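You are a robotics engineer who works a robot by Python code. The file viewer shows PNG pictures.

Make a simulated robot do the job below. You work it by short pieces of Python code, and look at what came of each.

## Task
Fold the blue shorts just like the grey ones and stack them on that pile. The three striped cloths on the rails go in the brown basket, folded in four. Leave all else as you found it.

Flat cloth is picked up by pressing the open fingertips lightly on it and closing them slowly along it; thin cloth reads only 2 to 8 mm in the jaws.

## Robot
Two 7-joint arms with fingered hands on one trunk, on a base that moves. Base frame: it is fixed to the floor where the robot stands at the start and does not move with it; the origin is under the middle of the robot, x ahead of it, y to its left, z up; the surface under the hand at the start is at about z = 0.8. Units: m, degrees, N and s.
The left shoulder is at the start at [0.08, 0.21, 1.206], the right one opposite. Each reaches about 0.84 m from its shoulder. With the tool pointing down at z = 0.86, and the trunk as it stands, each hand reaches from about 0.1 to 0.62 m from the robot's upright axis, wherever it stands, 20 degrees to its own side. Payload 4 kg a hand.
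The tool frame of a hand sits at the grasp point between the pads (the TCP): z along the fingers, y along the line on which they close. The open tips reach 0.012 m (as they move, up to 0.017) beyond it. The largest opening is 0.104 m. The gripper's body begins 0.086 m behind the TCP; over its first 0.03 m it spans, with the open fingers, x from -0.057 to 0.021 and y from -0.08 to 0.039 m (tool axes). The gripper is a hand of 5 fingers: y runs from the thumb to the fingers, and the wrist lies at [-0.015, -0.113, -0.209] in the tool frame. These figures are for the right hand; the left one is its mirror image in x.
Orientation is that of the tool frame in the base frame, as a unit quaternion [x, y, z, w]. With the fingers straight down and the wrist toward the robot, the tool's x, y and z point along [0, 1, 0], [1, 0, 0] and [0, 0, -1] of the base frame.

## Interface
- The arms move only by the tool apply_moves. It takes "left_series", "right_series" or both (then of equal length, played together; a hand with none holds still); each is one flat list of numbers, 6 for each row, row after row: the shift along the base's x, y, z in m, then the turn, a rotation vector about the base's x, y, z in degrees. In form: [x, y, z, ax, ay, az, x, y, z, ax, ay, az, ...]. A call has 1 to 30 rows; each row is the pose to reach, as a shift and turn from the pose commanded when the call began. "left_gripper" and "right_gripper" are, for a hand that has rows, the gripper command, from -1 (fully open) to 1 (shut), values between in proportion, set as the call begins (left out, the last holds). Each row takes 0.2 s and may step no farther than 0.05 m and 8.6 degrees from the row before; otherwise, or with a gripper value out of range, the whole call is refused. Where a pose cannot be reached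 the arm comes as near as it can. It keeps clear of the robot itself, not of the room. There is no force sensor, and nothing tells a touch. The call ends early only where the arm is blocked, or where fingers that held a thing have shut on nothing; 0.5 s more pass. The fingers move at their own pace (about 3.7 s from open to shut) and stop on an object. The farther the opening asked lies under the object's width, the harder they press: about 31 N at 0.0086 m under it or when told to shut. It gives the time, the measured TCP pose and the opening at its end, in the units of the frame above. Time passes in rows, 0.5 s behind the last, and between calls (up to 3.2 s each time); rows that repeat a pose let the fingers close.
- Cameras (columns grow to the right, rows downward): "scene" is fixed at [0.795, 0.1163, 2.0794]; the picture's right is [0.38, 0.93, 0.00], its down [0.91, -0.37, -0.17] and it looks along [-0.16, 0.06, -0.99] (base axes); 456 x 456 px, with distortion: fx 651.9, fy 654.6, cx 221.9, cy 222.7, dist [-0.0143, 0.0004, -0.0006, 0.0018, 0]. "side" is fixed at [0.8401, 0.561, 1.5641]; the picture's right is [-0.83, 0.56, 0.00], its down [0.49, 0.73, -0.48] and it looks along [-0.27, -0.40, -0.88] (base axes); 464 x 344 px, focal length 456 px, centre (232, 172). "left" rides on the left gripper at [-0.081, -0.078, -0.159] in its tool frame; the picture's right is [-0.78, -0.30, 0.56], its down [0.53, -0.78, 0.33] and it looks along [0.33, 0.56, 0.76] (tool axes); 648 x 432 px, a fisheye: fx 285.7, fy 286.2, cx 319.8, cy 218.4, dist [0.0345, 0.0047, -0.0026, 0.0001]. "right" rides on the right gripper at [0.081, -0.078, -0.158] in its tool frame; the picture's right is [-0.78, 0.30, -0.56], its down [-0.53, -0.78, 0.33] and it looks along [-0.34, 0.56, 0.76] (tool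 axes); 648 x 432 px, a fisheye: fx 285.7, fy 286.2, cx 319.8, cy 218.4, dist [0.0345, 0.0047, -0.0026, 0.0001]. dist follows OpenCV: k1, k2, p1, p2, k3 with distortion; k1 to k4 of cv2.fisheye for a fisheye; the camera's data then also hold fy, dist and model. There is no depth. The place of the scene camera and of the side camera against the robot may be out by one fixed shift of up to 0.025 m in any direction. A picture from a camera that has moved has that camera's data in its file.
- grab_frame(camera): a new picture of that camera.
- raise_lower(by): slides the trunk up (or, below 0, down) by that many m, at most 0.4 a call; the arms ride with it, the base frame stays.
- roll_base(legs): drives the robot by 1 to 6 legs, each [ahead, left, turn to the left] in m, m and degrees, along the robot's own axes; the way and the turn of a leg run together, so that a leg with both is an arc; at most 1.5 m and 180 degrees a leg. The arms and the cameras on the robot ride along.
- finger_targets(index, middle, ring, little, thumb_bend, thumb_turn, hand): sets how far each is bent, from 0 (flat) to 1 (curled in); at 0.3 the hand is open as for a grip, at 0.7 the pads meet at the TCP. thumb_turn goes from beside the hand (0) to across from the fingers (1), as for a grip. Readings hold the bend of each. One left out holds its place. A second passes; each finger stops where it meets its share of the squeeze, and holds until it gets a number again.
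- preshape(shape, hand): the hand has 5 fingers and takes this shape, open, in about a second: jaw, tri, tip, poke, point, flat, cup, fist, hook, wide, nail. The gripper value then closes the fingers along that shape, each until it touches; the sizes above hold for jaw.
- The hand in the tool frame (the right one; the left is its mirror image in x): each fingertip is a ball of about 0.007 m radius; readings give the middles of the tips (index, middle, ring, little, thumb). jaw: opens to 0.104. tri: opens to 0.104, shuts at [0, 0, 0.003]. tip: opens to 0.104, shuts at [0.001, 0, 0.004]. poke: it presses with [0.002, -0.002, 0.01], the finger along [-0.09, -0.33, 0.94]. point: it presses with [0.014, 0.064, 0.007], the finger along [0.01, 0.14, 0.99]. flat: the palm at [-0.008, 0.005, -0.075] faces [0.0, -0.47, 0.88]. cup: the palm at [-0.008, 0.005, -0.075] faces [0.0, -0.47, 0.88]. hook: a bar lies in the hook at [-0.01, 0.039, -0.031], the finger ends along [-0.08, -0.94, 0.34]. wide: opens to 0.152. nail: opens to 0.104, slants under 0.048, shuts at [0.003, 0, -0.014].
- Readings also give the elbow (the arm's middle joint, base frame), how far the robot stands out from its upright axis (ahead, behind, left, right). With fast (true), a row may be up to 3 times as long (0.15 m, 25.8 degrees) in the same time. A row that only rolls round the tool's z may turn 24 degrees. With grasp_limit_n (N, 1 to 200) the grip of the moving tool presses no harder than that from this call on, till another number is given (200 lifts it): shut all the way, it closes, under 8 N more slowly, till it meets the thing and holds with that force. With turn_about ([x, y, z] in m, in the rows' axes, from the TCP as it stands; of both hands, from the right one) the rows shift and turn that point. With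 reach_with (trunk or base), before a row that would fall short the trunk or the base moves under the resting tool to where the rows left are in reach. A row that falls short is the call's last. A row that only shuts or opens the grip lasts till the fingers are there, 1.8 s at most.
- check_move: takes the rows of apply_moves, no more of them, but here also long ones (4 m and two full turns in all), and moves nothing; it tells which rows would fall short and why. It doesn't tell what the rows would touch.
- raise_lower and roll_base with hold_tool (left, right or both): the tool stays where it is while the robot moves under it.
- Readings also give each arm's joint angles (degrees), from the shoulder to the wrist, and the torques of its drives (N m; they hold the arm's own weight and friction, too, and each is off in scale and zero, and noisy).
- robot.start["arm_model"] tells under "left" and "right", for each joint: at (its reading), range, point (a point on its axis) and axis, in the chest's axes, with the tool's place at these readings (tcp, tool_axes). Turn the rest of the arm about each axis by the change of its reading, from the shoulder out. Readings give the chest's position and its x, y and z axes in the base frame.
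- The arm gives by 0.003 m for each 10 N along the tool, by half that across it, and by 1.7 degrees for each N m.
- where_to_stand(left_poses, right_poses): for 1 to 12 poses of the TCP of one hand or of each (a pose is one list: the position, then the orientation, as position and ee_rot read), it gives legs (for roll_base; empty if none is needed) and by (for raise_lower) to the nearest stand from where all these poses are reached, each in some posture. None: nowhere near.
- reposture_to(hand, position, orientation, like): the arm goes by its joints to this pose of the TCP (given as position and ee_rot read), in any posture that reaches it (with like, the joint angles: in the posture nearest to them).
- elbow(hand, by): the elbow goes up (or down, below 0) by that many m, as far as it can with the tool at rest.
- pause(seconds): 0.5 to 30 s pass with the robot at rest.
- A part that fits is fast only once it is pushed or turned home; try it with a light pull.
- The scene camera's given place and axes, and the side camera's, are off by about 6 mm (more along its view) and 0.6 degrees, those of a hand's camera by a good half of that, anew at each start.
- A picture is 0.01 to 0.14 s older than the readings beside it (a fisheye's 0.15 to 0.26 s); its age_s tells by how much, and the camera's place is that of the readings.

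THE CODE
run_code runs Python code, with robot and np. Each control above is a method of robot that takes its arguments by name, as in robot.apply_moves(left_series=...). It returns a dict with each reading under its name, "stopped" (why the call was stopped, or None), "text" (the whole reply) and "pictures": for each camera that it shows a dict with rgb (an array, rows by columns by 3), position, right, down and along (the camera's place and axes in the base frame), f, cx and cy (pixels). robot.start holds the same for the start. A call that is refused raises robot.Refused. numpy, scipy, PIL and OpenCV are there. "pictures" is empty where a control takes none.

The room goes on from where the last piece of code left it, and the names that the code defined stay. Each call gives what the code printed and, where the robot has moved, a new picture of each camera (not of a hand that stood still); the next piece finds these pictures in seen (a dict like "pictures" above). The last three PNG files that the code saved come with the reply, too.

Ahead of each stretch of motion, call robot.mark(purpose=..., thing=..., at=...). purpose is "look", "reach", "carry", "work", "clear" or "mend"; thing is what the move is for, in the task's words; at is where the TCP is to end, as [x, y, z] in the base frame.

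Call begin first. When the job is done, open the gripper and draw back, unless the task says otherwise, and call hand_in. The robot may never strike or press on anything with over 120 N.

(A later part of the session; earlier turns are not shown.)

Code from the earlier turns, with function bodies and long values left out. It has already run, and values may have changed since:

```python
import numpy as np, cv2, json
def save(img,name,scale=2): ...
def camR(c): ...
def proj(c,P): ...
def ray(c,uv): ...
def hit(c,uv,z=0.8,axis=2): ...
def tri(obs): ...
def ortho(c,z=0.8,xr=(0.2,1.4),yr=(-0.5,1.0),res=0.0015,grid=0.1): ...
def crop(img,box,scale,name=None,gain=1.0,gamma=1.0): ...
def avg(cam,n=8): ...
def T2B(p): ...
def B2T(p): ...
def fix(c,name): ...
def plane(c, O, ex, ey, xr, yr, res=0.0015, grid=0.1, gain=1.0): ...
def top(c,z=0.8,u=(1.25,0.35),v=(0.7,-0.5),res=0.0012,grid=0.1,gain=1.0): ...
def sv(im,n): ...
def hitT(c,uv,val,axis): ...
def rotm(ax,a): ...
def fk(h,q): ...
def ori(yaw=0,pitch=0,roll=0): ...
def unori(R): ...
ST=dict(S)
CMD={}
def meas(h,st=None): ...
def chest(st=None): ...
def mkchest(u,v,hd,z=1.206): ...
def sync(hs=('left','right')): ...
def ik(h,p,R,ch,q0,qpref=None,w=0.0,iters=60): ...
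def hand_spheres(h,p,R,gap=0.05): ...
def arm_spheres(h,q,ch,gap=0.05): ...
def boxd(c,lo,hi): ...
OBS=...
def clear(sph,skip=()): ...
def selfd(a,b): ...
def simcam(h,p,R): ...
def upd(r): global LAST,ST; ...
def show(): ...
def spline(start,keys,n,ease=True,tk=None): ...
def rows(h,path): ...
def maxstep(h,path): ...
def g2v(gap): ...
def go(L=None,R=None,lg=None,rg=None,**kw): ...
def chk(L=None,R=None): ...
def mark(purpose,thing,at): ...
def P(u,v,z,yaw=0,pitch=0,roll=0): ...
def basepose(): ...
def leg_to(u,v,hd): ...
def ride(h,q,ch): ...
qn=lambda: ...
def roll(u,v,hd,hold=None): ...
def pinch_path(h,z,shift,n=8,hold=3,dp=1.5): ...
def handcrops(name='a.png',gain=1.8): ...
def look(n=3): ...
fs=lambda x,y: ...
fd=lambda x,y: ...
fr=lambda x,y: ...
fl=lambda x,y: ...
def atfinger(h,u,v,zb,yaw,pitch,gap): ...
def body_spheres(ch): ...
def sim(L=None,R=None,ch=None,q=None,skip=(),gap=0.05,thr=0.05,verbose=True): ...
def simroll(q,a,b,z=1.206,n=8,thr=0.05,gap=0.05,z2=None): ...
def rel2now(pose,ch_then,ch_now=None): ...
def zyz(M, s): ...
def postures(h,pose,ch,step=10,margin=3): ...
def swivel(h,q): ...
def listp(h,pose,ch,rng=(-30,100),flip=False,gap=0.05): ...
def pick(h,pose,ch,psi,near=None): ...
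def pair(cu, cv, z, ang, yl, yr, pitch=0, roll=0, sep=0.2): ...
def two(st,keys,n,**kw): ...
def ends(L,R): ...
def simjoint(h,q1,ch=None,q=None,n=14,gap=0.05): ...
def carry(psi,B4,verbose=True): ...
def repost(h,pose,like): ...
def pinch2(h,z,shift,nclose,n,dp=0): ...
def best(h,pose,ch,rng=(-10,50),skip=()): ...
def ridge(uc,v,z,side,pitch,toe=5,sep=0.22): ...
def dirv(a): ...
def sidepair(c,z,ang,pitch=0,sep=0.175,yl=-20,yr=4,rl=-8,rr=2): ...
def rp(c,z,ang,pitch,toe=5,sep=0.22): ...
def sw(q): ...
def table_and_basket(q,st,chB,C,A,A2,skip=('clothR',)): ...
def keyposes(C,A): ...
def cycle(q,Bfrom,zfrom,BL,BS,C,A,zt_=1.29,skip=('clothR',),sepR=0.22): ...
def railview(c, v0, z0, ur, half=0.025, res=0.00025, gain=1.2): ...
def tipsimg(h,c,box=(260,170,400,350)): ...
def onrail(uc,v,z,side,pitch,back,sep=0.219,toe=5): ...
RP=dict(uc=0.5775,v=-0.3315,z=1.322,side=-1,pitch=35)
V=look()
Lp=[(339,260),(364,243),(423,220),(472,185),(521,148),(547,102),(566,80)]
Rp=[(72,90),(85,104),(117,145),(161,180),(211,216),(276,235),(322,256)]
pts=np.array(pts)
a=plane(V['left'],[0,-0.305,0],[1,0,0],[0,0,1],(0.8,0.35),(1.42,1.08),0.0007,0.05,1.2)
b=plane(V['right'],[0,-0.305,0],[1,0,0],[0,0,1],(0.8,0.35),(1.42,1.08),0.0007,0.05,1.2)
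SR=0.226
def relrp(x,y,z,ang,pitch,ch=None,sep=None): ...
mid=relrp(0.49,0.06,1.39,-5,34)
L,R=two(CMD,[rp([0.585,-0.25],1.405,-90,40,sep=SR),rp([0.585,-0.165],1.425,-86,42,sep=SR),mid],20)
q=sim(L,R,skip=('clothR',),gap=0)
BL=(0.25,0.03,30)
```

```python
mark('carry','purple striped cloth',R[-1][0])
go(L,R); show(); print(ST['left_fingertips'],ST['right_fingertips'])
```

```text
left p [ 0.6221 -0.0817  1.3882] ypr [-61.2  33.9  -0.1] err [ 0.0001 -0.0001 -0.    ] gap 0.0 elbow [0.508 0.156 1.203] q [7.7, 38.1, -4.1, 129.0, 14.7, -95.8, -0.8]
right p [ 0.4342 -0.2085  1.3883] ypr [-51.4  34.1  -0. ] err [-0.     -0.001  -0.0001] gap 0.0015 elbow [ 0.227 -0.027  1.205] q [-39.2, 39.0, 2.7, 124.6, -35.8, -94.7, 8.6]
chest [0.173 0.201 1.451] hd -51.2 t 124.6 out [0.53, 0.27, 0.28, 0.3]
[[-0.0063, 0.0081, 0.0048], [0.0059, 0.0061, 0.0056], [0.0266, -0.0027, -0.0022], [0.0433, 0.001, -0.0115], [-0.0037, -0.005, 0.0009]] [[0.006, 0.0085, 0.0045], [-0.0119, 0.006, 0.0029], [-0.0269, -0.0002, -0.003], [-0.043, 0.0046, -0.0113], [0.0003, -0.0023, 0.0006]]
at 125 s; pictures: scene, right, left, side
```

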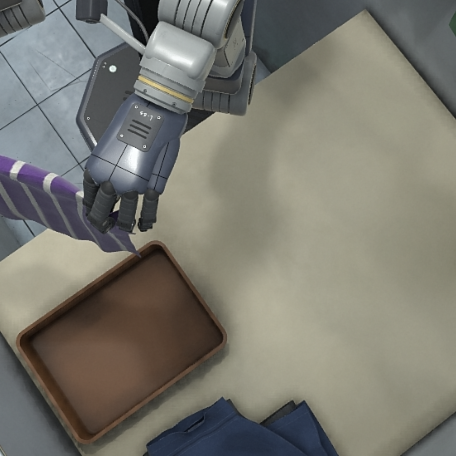

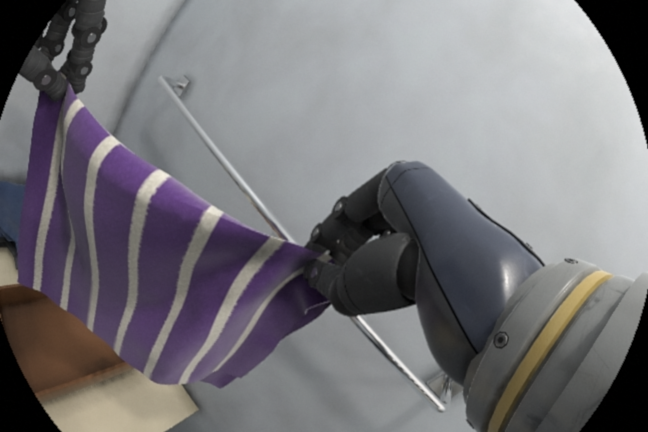

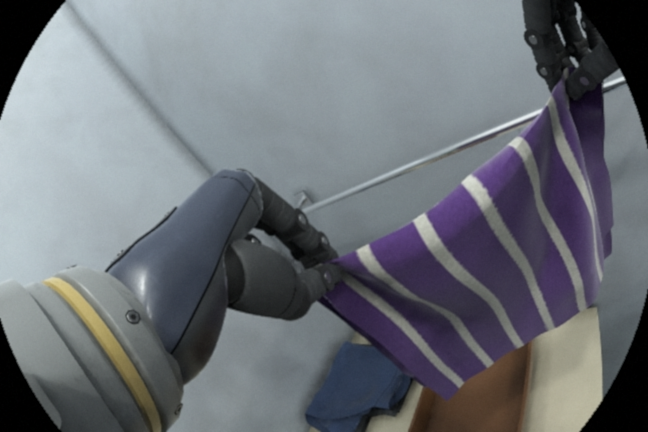

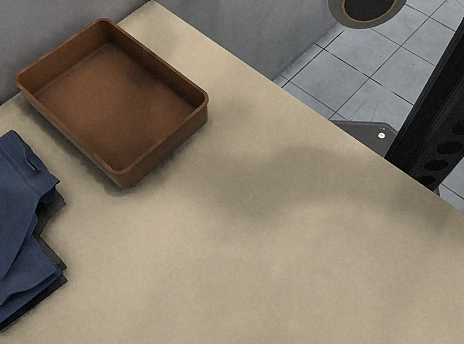

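```python
OBS.pop('clothR',None)
mark('carry','purple striped cloth',[0.69,0.225,1.23])
roll(*BL); upd(robot.raise_lower(by=1.29-chest()[0][2])); sync(); show(); print(basepose())
V=look()
C=np.array([0.70,0.21]); A=55
def laykeys(C,A,drag=0.075,sep=None):
    sep=sep or SR; d=dirv(A)
    return [rp(C+(0.118+drag)*d,1.12,A,22,sep=sep),rp(C+(0.108+drag)*d,1.035,A,20,sep=sep),rp(C+(drag+0.0)*d,0.925,A,18,sep=sep),rp(C-0.03*d,0.85,A,20,sep=sep),rp(C-0.104*d,0.826,A,22,sep=sep)]
L,R=two(CMD,laykeys(C,A),30); print(maxstep('left',L),maxstep('right',R)); q=sim(L,R,gap=0); chk(L,R); print(sw(q))
```

```text
left p [0.6123 0.4224 1.2279] ypr [18.2 34.  -0.1] err [0. 0. 0.] gap 0.0 elbow [0.358 0.355 1.043] q [7.7, 38.3, -4.2, 128.9, 14.8, -95.9, -0.7]
right p [0.7018 0.2152 1.2282] ypr [28.1 34.1 -0. ] err [0. 0. 0.] gap 0.0015 elbow [0.486 0.044 1.045] q [-39.3, 39.1, 2.6, 124.6, -36.0, -94.7, 8.7]
chest [0.252 0.033 1.29 ] hd 28.3 t 131.2 out [0.53, 0.27, 0.28, 0.3]
(np.float64(0.2473946984844068), np.float64(0.027893245809863163), 28.3)
(np.float64(0.0366), np.float64(5.0)) (np.float64(0.0401), np.float64(4.6))
ikerr {'left': 0, 'right': 0} j6 {'left': 94, 'right': 92} self (0.016, 'cam', 'cam', 7) body (0.077, 'elbow', 'col', 'right', 29)
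  near {('left', 'railL'): (0.046, 'knuck', 4), ('left', 'clothL'): (0.025, 'fing', 7), ('right', 'basket'): (0.014, 'palm', 29)}
   left [-33.  -1. -40.  84. -59. -90.  98.] elbow [0.202 0.267 0.991]
   right [ -7. -10.  27.  91.  62. -54. -76.] elbow [ 0.357 -0.15   0.998]
check: every row is in reach
{'left': -1, 'right': 8}
at 132 s; pictures: scene, right, left, side
```

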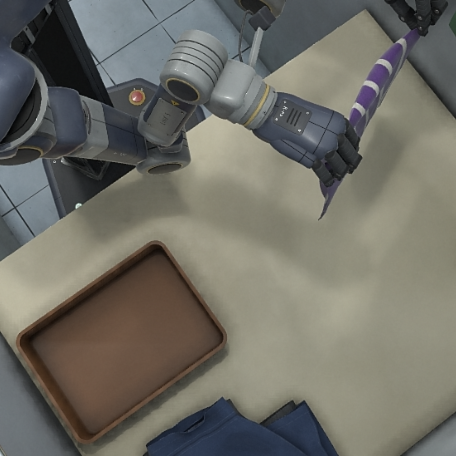

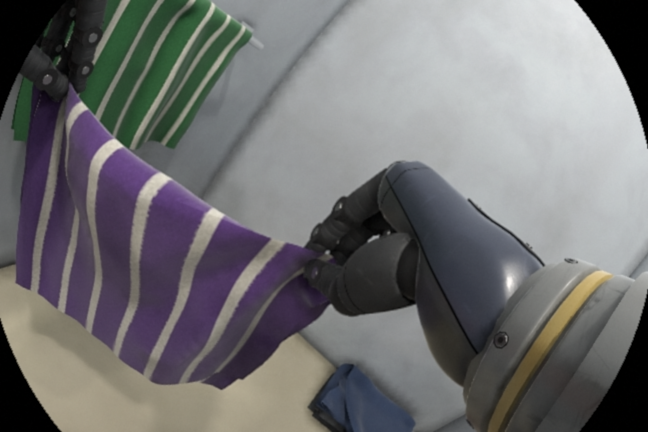

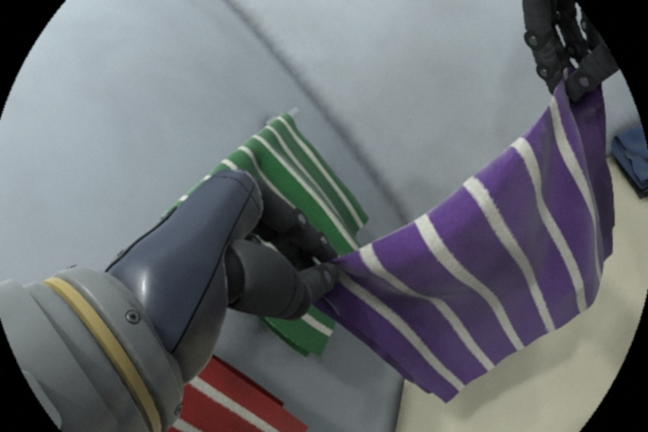

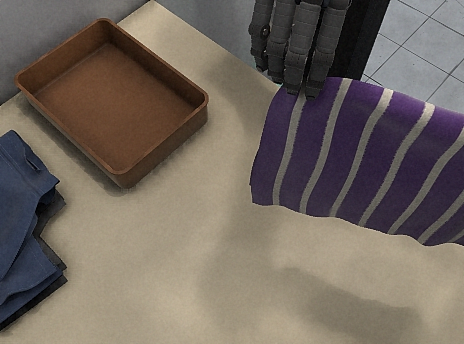

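```python
C=np.array([0.715,0.225]); A=55
def laykeys(C,A,drag=0.06,sep=None):
    sep=sep or SR; d=dirv(A)
    return [rp(C+(0.108+drag)*d,1.11,A-6,22,sep=sep),rp(C+(0.108+drag)*d,1.035,A,20,sep=sep),rp(C+(drag+0.0)*d,0.925,A,16,sep=sep),rp(C-0.04*d,0.85,A,16,sep=sep),rp(C-0.104*d,0.824,A,16,sep=sep)]
L,R=two(CMD,laykeys(C,A),28); print(maxstep('left',L),maxstep('right',R)); q=sim(L,R,gap=0); chk(L,R); print(sw(q))
mark('carry','purple striped cloth',R[-1][0])
go(L,R); show(); V=look()
sv(top(V['scene'],z=0.805,u=(1.0,0.43),v=(0.55,-0.08),res=0.0007,grid=0.05,gain=1.4),'a.png')
crop(V['side']['rgb'],(130,70,464,344),3.5,'b.png',1.6,0.9)
```

```text
(np.float64(0.0356), np.float64(4.6)) (np.float64(0.0407), np.float64(4.0))
ikerr {'left': 0, 'right': 0} j6 {'left': 93, 'right': 92} self (0.017, 'cam', 'cam', 8) body (0.077, 'wrist', 'chest', 'right', 0)
  near {('left', 'railL'): (0.045, 'knuck', 3), ('left', 'clothL'): (0.02, 'fing', 8), ('right', 'basket'): (0.032, 'flange', 27)}
   left [-31.  -1. -34.  87. -53. -85.  90.] elbow [0.202 0.265 0.991]
   right [ -7.  -4.  25.  90.  49. -56. -66.] elbow [ 0.382 -0.134  0.993]
check: every row is in reach
{'left': 0, 'right': 3}
left p [0.5625 0.2049 0.8236] ypr [49.8 15.8 -0.1] err [-0.0003  0.0003 -0.0004] gap 0.0 elbow [0.2   0.266 0.991] q [-31.8, -0.9, -32.9, 87.6, -53.6, -85.0, 90.3]
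right p [0.7484 0.0749 0.8234] ypr [59.8 15.9  0.2] err [ 0.0005 -0.     -0.0006] gap 0.0015 elbow [ 0.381 -0.133  0.993] q [-6.0, -4.5, 23.6, 90.6, 48.5, -56.2, -65.5]
chest [0.252 0.031 1.29 ] hd 28.3 t 141.8 out [0.5, 0.27, 0.3, 0.36]
at 142 s; pictures: scene, right, left, side, a.png, b.png
```

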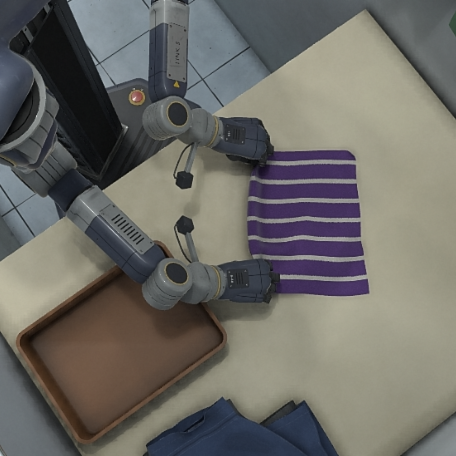

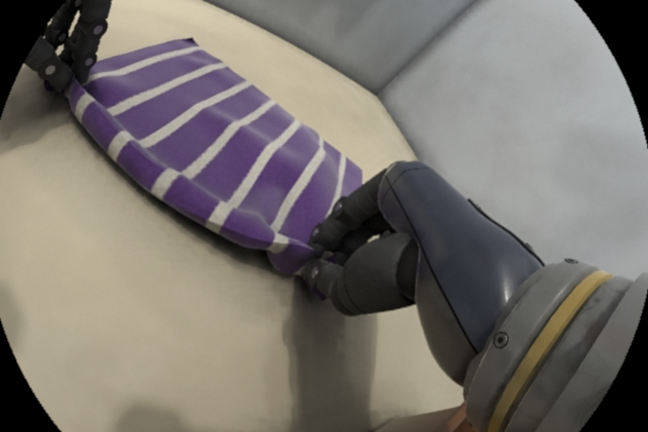

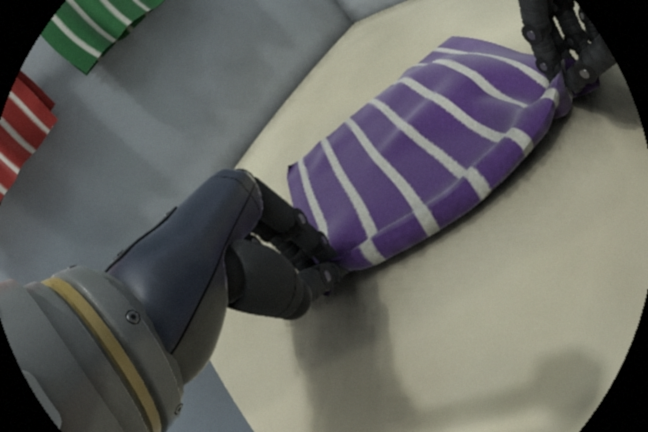

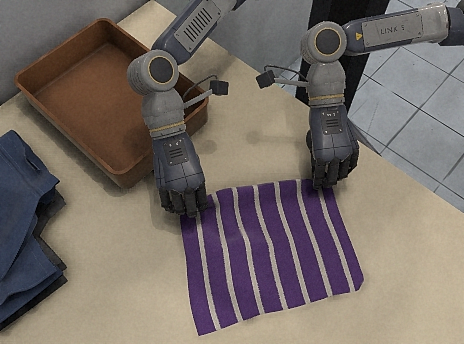

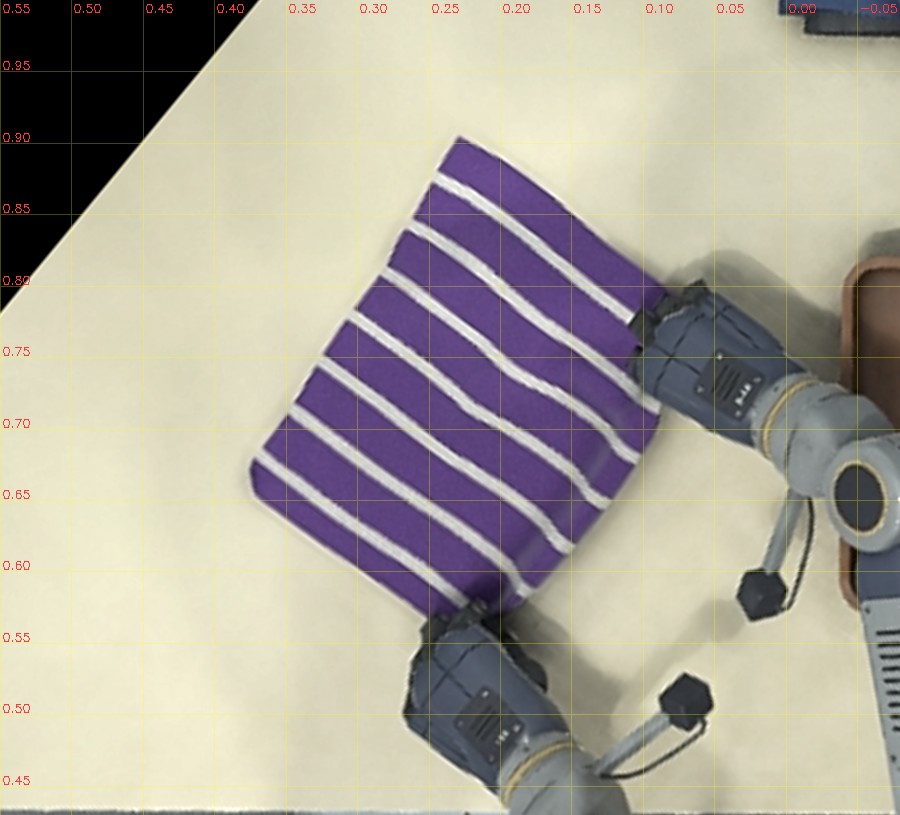

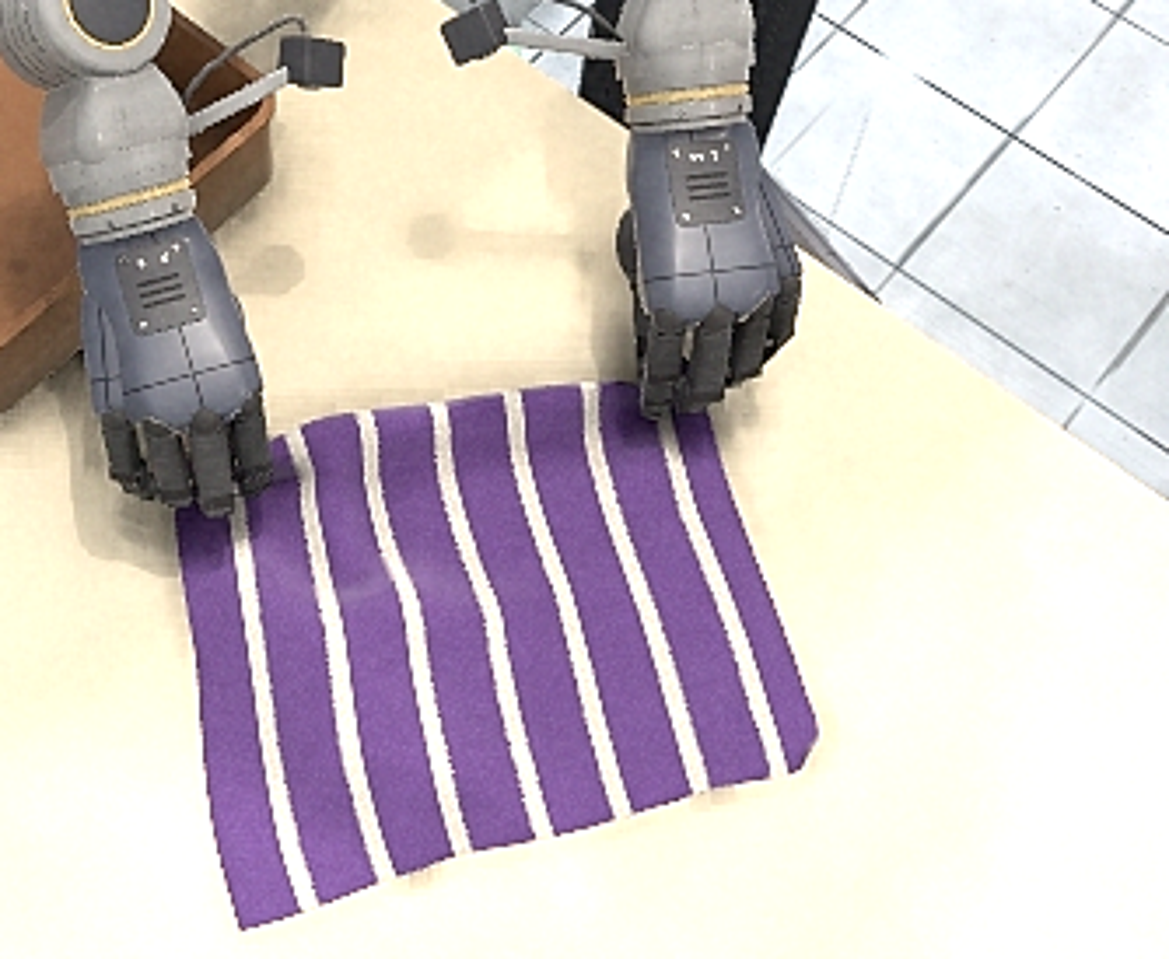

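```python
def relside(x,y,z,ang,pitch=0,ch=None,**kw):
    ch=ch or chest(); c0=mkchest(0,0,0,ch[0][2]); return tuple(rel2now(p,c0,ch) for p in sidepair([x,y],z,ang,pitch,**kw))
def release_keys(C,A,sep=None):
    d=dirv(A); sep=sep or SR
    return [rp(C-0.112*d,0.829,A,16,sep=sep),rp(C-0.118*d,0.875,A,14,sep=sep),relside(0.53,0.06,0.935,-5,0,sep=0.19)]
L,R=two(CMD,release_keys(C,A),17,tk=np.array([1.3,2,4.2])); print(maxstep('left',L),maxstep('right',R)); q=sim(L,R,gap=0.03); chk(L,R); print(sw(q))
BS=(0.24,0.16,-20); _=simroll(q,(0.252,0.031,28.3),BS,z=1.29)
```

```text
(np.float64(0.0407), np.float64(8.8)) (np.float64(0.0314), np.float64(6.2))
ikerr {'left': 0, 'right': 0} j6 {'left': 93, 'right': 78} self (0.029, 'cam', 'cam', 7) body (0.091, 'elbow', 'col', 'right', 5)
  near {('right', 'basket'): (0.032, 'flange', 0), ('left', 'clothL'): (-0.012, 'wrist', 16)}
   left [  3.  25.   3.  87.  23. -82. -25.] elbow [0.313 0.307 1.01 ]
   right [-28.  23.   4.  91. -15. -79.  24.] elbow [ 0.473 -0.036  1.006]
check: every row is in reach
{'left': -1, 'right': -2}
roll near {('left', 'clothL'): (0.005, 'wrist', 1), ('right', 'basket'): (0.049, 'tip', 7)} {'left': (array([0.799, 0.121, 0.935]), array([-45.,   0.,  -8.])), 'right': (array([ 0.718, -0.051,  0.935]), array([-21.,   0.,   2.]))}
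at 142 s; pictures: scene, side
```

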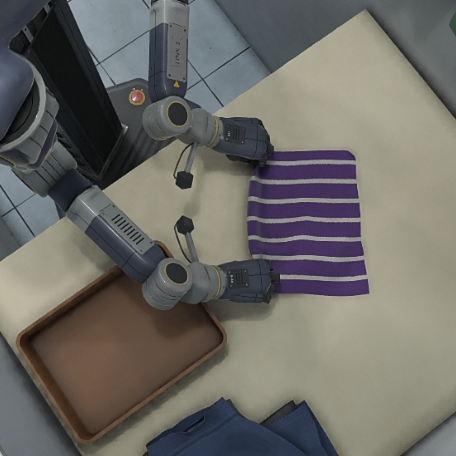

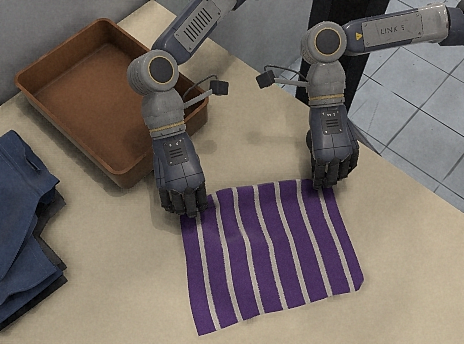

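```python
def release_keys(C,A,sep=None):
    d=dirv(A); sep=sep or SR
    return [rp(C-0.112*d,0.829,A,16,sep=sep),rp(C-0.118*d,0.875,A,14,sep=sep),relside(0.53,0.015,0.935,-3,0,sep=0.19)]
L,R=two(CMD,release_keys(C,A),18,tk=np.array([1.3,2,4.4])); print(maxstep('left',L),maxstep('right',R)); q=sim(L,R,gap=0.03)
mark('clear','purple striped cloth',R[-1][0])
go(L,R,lg=0.032,rg=0.032)
mark('reach','purple striped cloth',[0.70,-0.09,0.935])
roll(*BS); show(); print(basepose()); V=look()
sv(top(V['scene'],z=0.805,u=(1.0,0.43),v=(0.55,-0.08),res=0.0007,grid=0.05,gain=1.4),'a.png')
sv(top(V['side'],z=0.805,u=(1.0,0.43),v=(0.55,-0.08),res=0.0007,grid=0.05,gain=1.4),'b.png')
```

```text
(np.float64(0.0338), np.float64(7.8)) (np.float64(0.0298), np.float64(5.4))
ikerr {'left': 0, 'right': 0} j6 {'left': 92, 'right': 77} self (0.029, 'cam', 'cam', 6) body (0.09, 'elbow', 'col', 'right', 6)
  near {('right', 'basket'): (0.032, 'flange', 0), ('left', 'clothL'): (0.033, 'wrist', 17)}
   left [ -1.  23.  -2.  89.  19. -79. -15.] elbow [0.309 0.299 1.007]
   right [-24.  20.   8.  94. -10. -78.  14.] elbow [ 0.471 -0.048  1.002]
left p [0.7843 0.0896 0.9341] ypr [-42.2  -0.3  -7.9] err [0. 0. 0.] gap 0.0333 elbow [0.48  0.302 1.006] q [-0.6, 23.0, -2.5, 89.8, 19.0, -79.6, -14.9]
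right p [ 0.7115 -0.0872  0.9337] ypr [-18.3   0.    2. ] err [0. 0. 0.] gap 0.0328 elbow [ 0.331 -0.053  1.001] q [-23.3, 19.9, 7.1, 94.7, -9.8, -77.9, 14.1]
chest [0.244 0.162 1.29 ] hd -19.4 t 149.9 out [0.6, 0.27, 0.28, 0.3]
(np.float64(0.24202571893972902), np.float64(0.16534146900190314), -19.5)
at 150 s; pictures: scene, right, left, side, a.png, b.png
```

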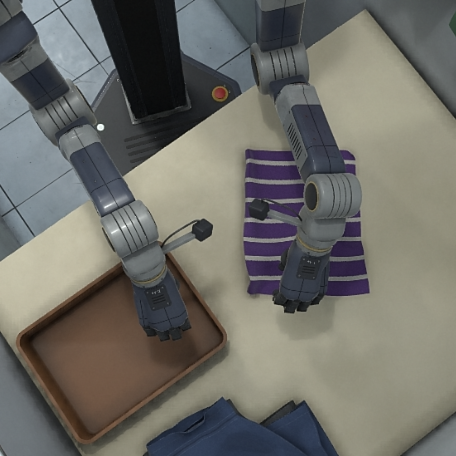

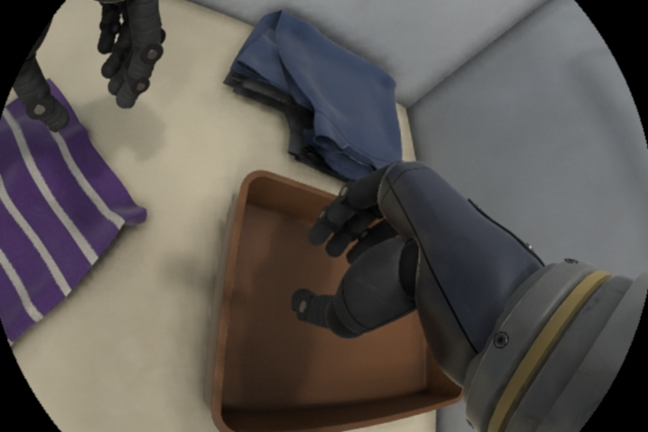

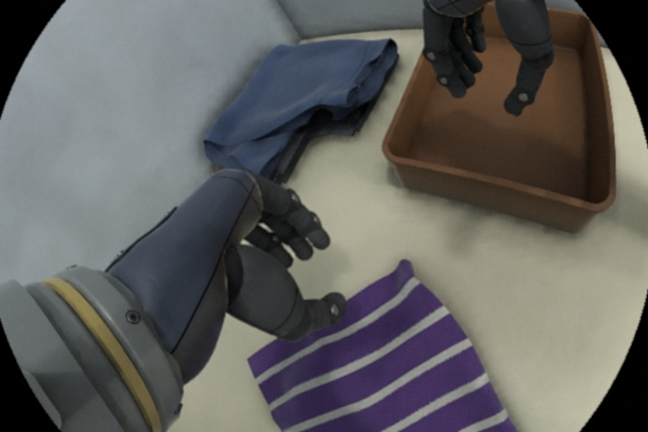

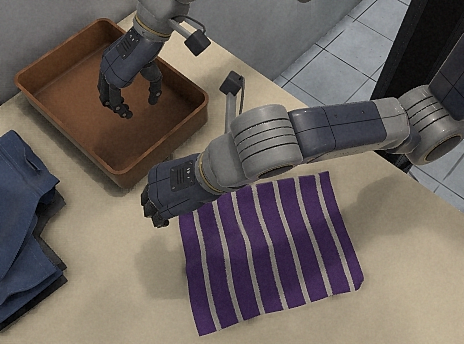

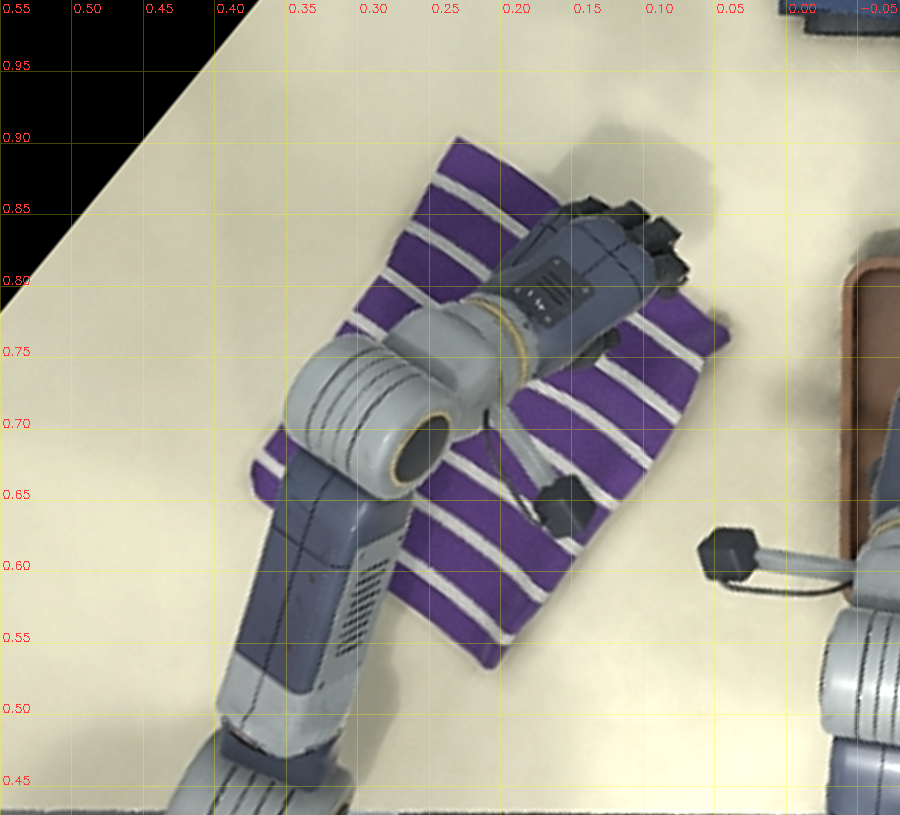

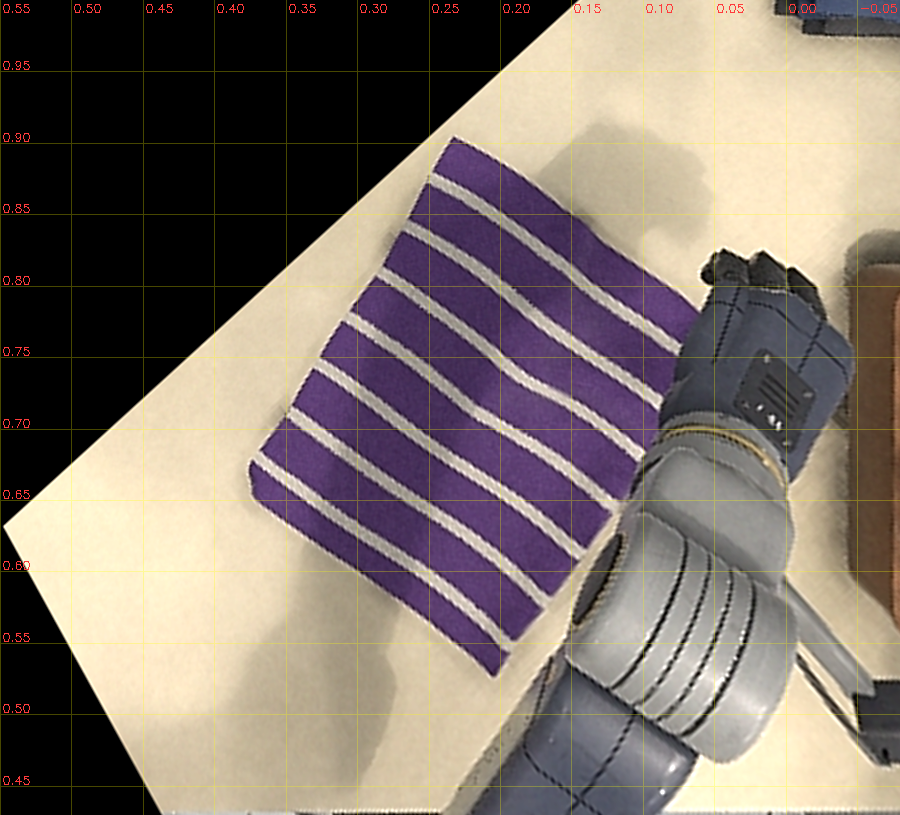

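```python
crop(V['right']['rgb'],(0,60,180,300),5,'a.png',1.8,0.85)
crop(V['left']['rgb'],(230,240,480,432),5,'b.png',1.8,0.85)
crop(V['side']['rgb'],(170,200,380,344),6,'c.png',1.6,0.85)
```

```text
at 150 s; pictures: a.png, b.png, c.png
```

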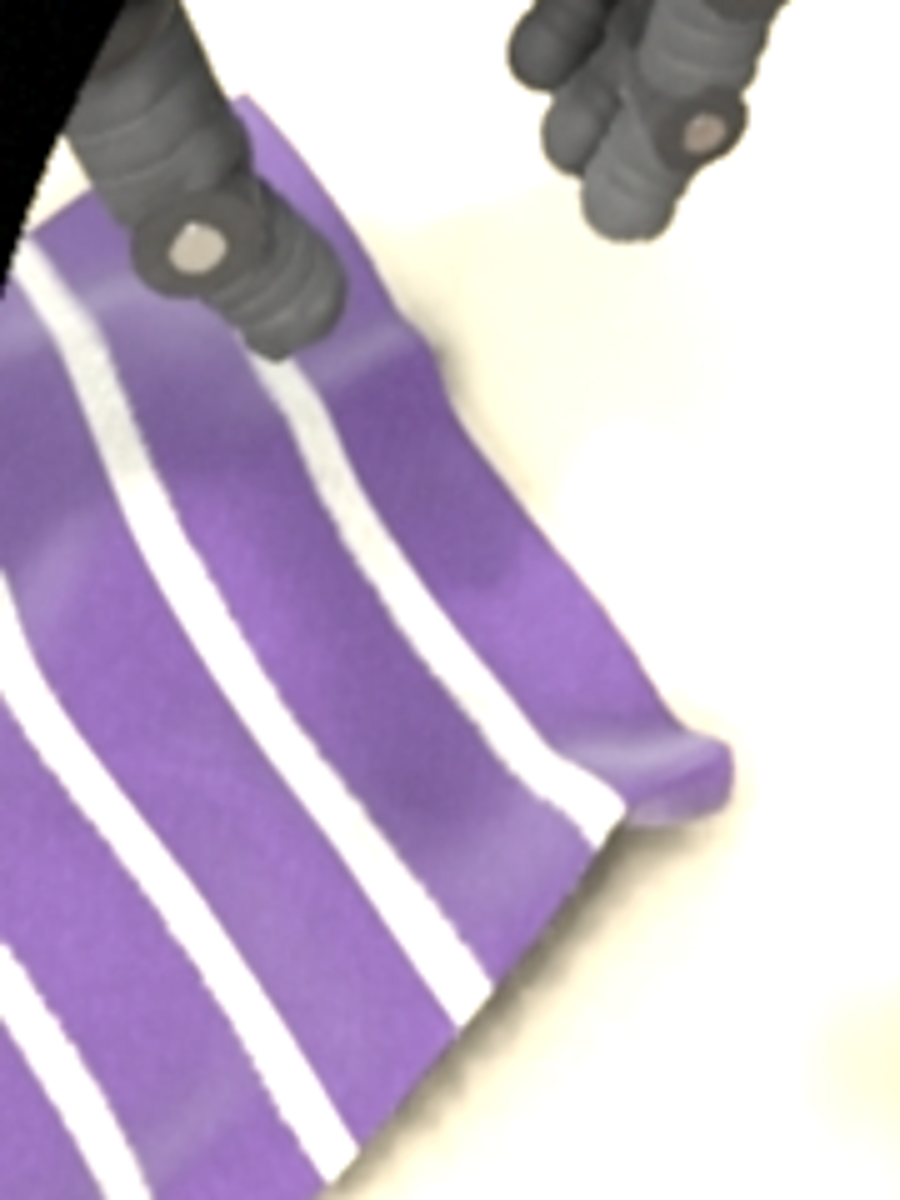

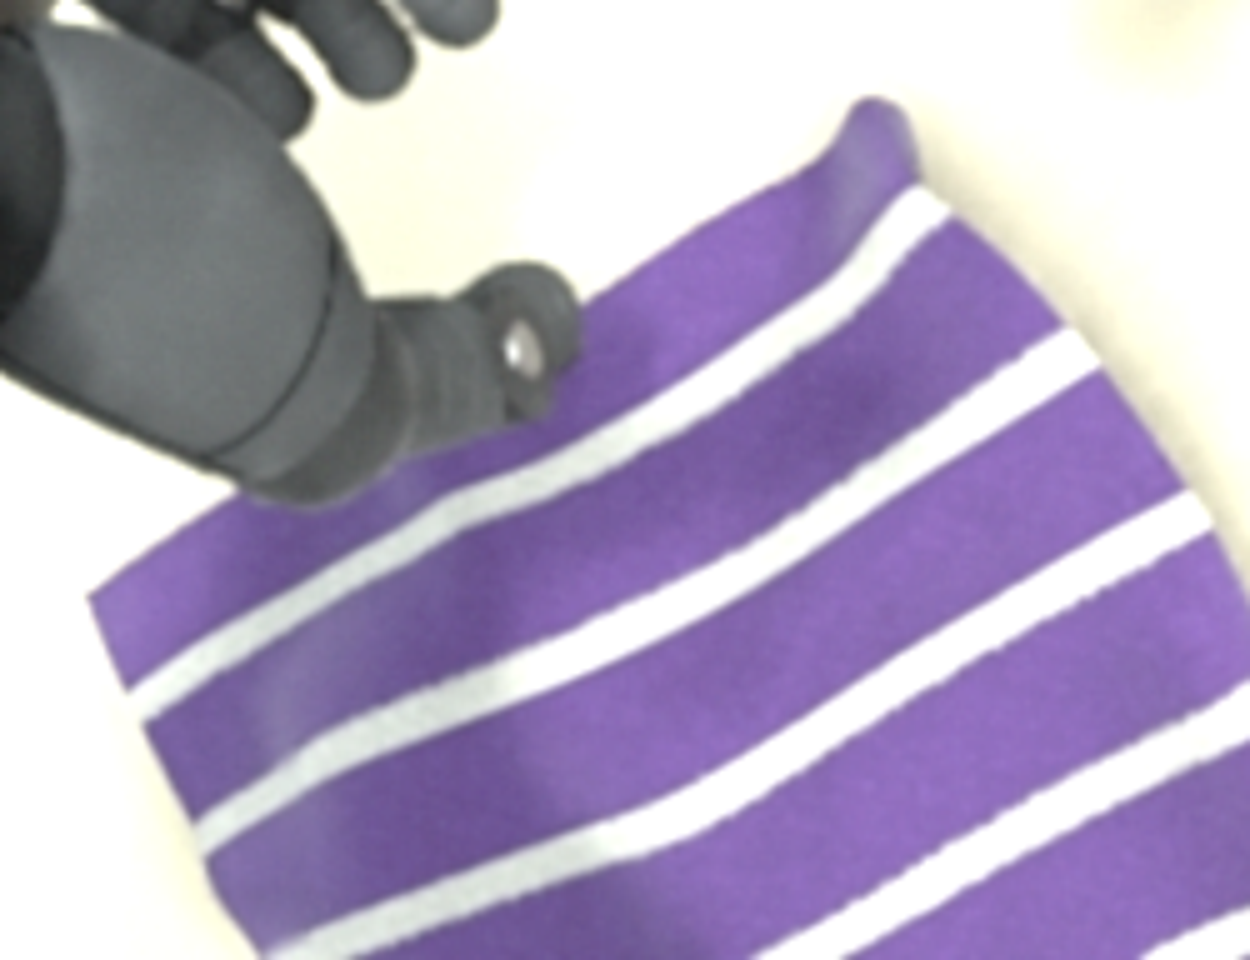

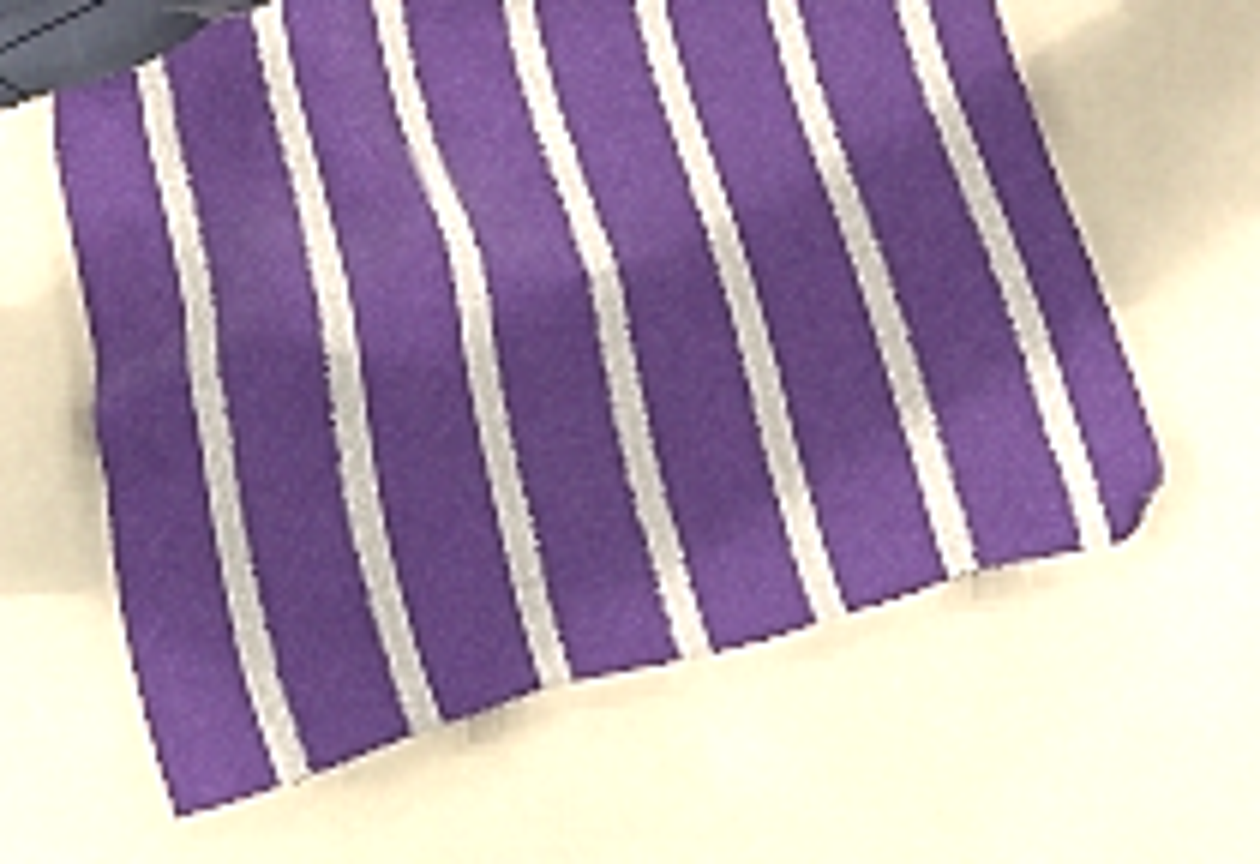

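```python
print(OBS.keys() if hasattr(OBS,'keys') else OBS)
show()
```

```text
dict_keys(['wallL', 'wallR', 'wallB', 'table', 'railL', 'railR', 'clothL', 'basket', 'pile'])
left p [0.7843 0.0896 0.9341] ypr [-42.2  -0.3  -7.9] err [0. 0. 0.] gap 0.0333 elbow [0.48  0.302 1.006] q [-0.6, 23.0, -2.5, 89.8, 19.0, -79.6, -14.9]
right p [ 0.7115 -0.0872  0.9337] ypr [-18.3   0.    2. ] err [0. 0. 0.] gap 0.0328 elbow [ 0.331 -0.053  1.001] q [-23.3, 19.9, 7.1, 94.7, -9.8, -77.9, 14.1]
chest [0.244 0.162 1.29 ] hd -19.4 t 149.9 out [0.6, 0.27, 0.28, 0.3]
at 150 s; pictures: none, as the robot has not moved
```

```python
cams=look(3)
sv(top(cams['scene'],0.803,(1.0,0.45),(0.5,-0.15),0.001,0.05,1.2),'a.png')
sv(top(cams['side'],0.803,(1.0,0.45),(0.5,-0.15),0.001,0.05,1.2),'b.png')
sv(np.hstack([cams['left']['rgb'],cams['right']['rgb']]),'c.png')
print(SR)
```

```text
0.226
at 150 s; pictures: a.png, b.png, c.png
```

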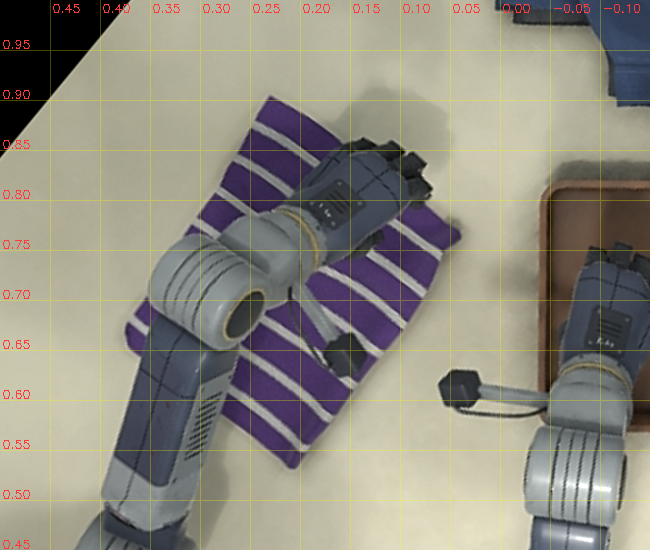

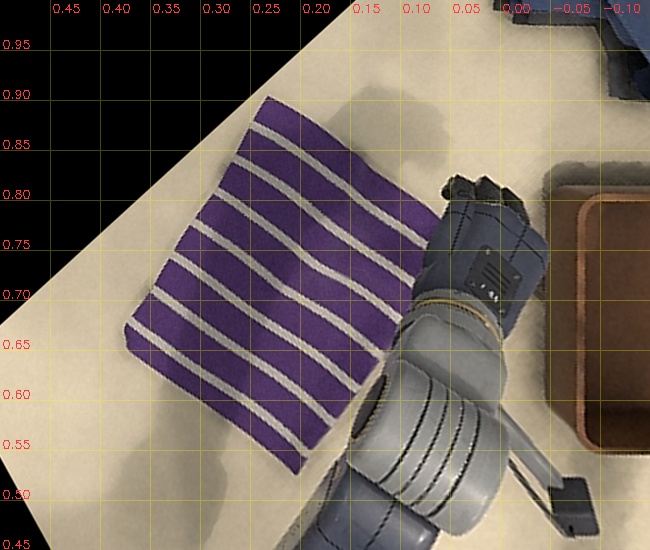

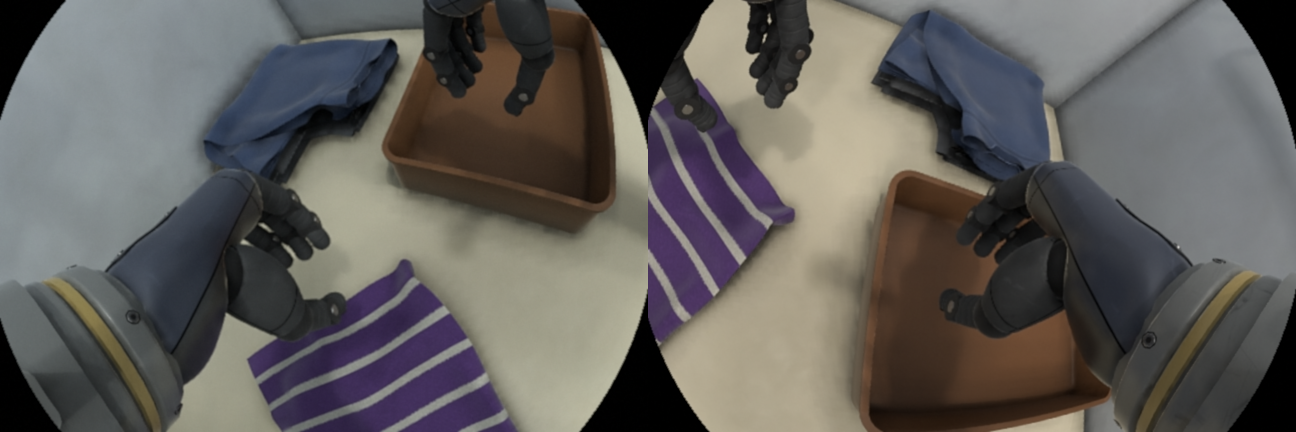

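```python
def tipsat(h,pose,gap):
    s=1 if h=='right' else -1; y=gap/2+0.007
    T=np.array([[0.006*s,y,0.004],[-0.011*s,y,0.004],[-0.027*s,y+0.001,0.0],[-0.042*s,y+0.002,-0.014],[0,-y-0.001,0.003]])
    return pose[0]+T@pose[1].T
def edgegrip(h,e,ang,z,gap,pitch=-3,dy=None,roll_=None,out=0.009):
    # e: point of the edge at which the pinch is to end up; ang: outward normal
    dy={'left':-20,'right':4}[h] if dy is None else dy; roll_={'left':-8,'right':2}[h] if roll_ is None else roll_
    R=ori(ang+dy,pitch,roll_); n=dirv(ang); t=dirv(ang+90)
    T=tipsat(h,(np.zeros(3),R),gap)
    a=out-min(T[:3,:2]@n); b=-T[4,:2]@t     # thumb in line with e
    p=np.array(e)+a*n+b*t
    return np.array([p[0],p[1],z]),R
E0=np.array([0.776,0.048]); E1=np.array([0.903,0.232]); t_=(E1-E0)/np.linalg.norm(E1-E0); ANG=np.degrees(np.arctan2(t_[1],t_[0]))-90; print(ANG,np.linalg.norm(E1-E0))
gl,gr=0.04,0.035
PL=edgegrip('left',E1-0.033*t_,ANG,0.8125,gl); PR=edgegrip('right',E0+0.024*t_,ANG,0.8125,gr)
print(PL[0],PR[0],np.linalg.norm(PL[0]-PR[0]))
print(tipsat('left',PL,gl).round(4)); print(tipsat('right',PR,gr).round(4))
up=lambda p,dz:(p[0]+[0,0,dz],p[1])
L,R=two(CMD,[(up(PL,0.05),up(PR,0.075)),(up(PL,0.018),up(PR,0.018))],8)
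print(maxstep('left',L),maxstep('right',R)); q=sim(L,R,gap=0.04); chk(L,R)
print(OBS)
```

```text
-34.61411287875249 0.22357325421436258
[0.86752509 0.20517986 0.8125    ] [0.77842432 0.07753321 0.8125    ] 0.1556682843722007
[[0.8777 0.1796 0.808 ]
 [0.8914 0.1894 0.8056]
 [0.9054 0.198  0.8073]
 [0.92   0.2064 0.819 ]
 [0.8509 0.2279 0.811 ]]
[[0.8024 0.0705 0.8074]
 [0.7938 0.0558 0.8068]
 [0.7866 0.0414 0.8102]
 [0.7801 0.0272 0.8236]
 [0.7564 0.0907 0.8108]]
(np.float64(0.0395), np.float64(2.9)) (np.float64(0.0495), np.float64(3.2))
ikerr {'left': 0, 'right': 0} j6 {'left': 82, 'right': 78} self (-0.004, 'cam', 'cam', 4) body (0.173, 'elbow', 'col', 'right', 0)
  near {('right', 'basket'): (0.044, 'tip', 2)}
   left [ 16.  35.   2.  52.  31. -73. -56.] elbow [0.544 0.323 1.034]
   right [-41.  37.   0.  50. -28. -66.  60.] elbow [ 4.000e-01 -1.000e-03  1.038e+00]
check: every row is in reach
{'wallL': ([-2, 0.597, 0], [2, 1, 3]), 'wallR': ([-2, -1, 0], [2, -0.396, 3]), 'wallB': ([1.18, -1, 0], [2, 1, 3]), 'table': ([0.43, -0.4, 0.76], [1.2, 0.6, 0.8]), 'railL': ([0.2, 0.524, 1.29], [0.95, 0.6, 1.328]), 'railR': ([0.2, -0.4, 1.29], [0.95, -0.323, 1.328]), 'clothL': ([0.25, 0.51, 1.1], [0.9, 0.55, 1.33]), 'basket': ([0.58, -0.365, 0.8], [0.825, -0.04, 0.872]), 'pile': ([0.88, -0.31, 0.8], [1.18, 0.0, 0.86])}
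at 150 s; pictures: scene, side
```

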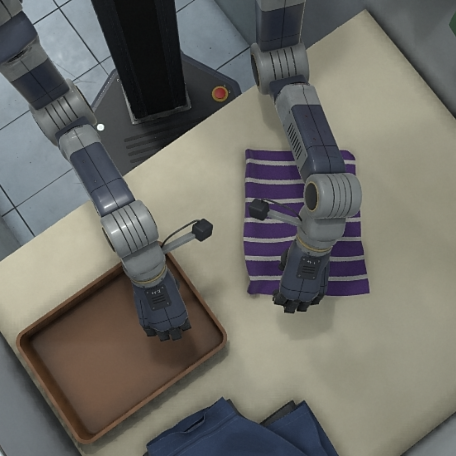

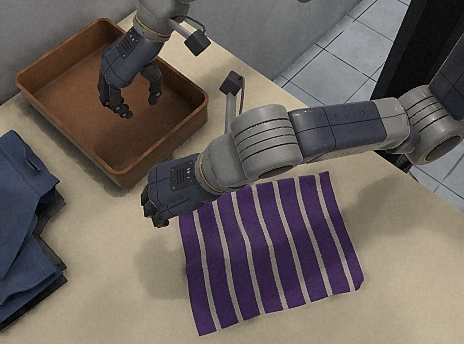

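```python
ims=[]
for k in ['scene','side','left']:
    ims.append(np.vstack([top(cams[k],z,(0.86,0.54),(0.0,-0.40),0.001,0.05,1.4) for z in (0.872,0.805)]))
sv(np.hstack(ims),'a.png')
```

```text
at 150 s; pictures: a.png
```

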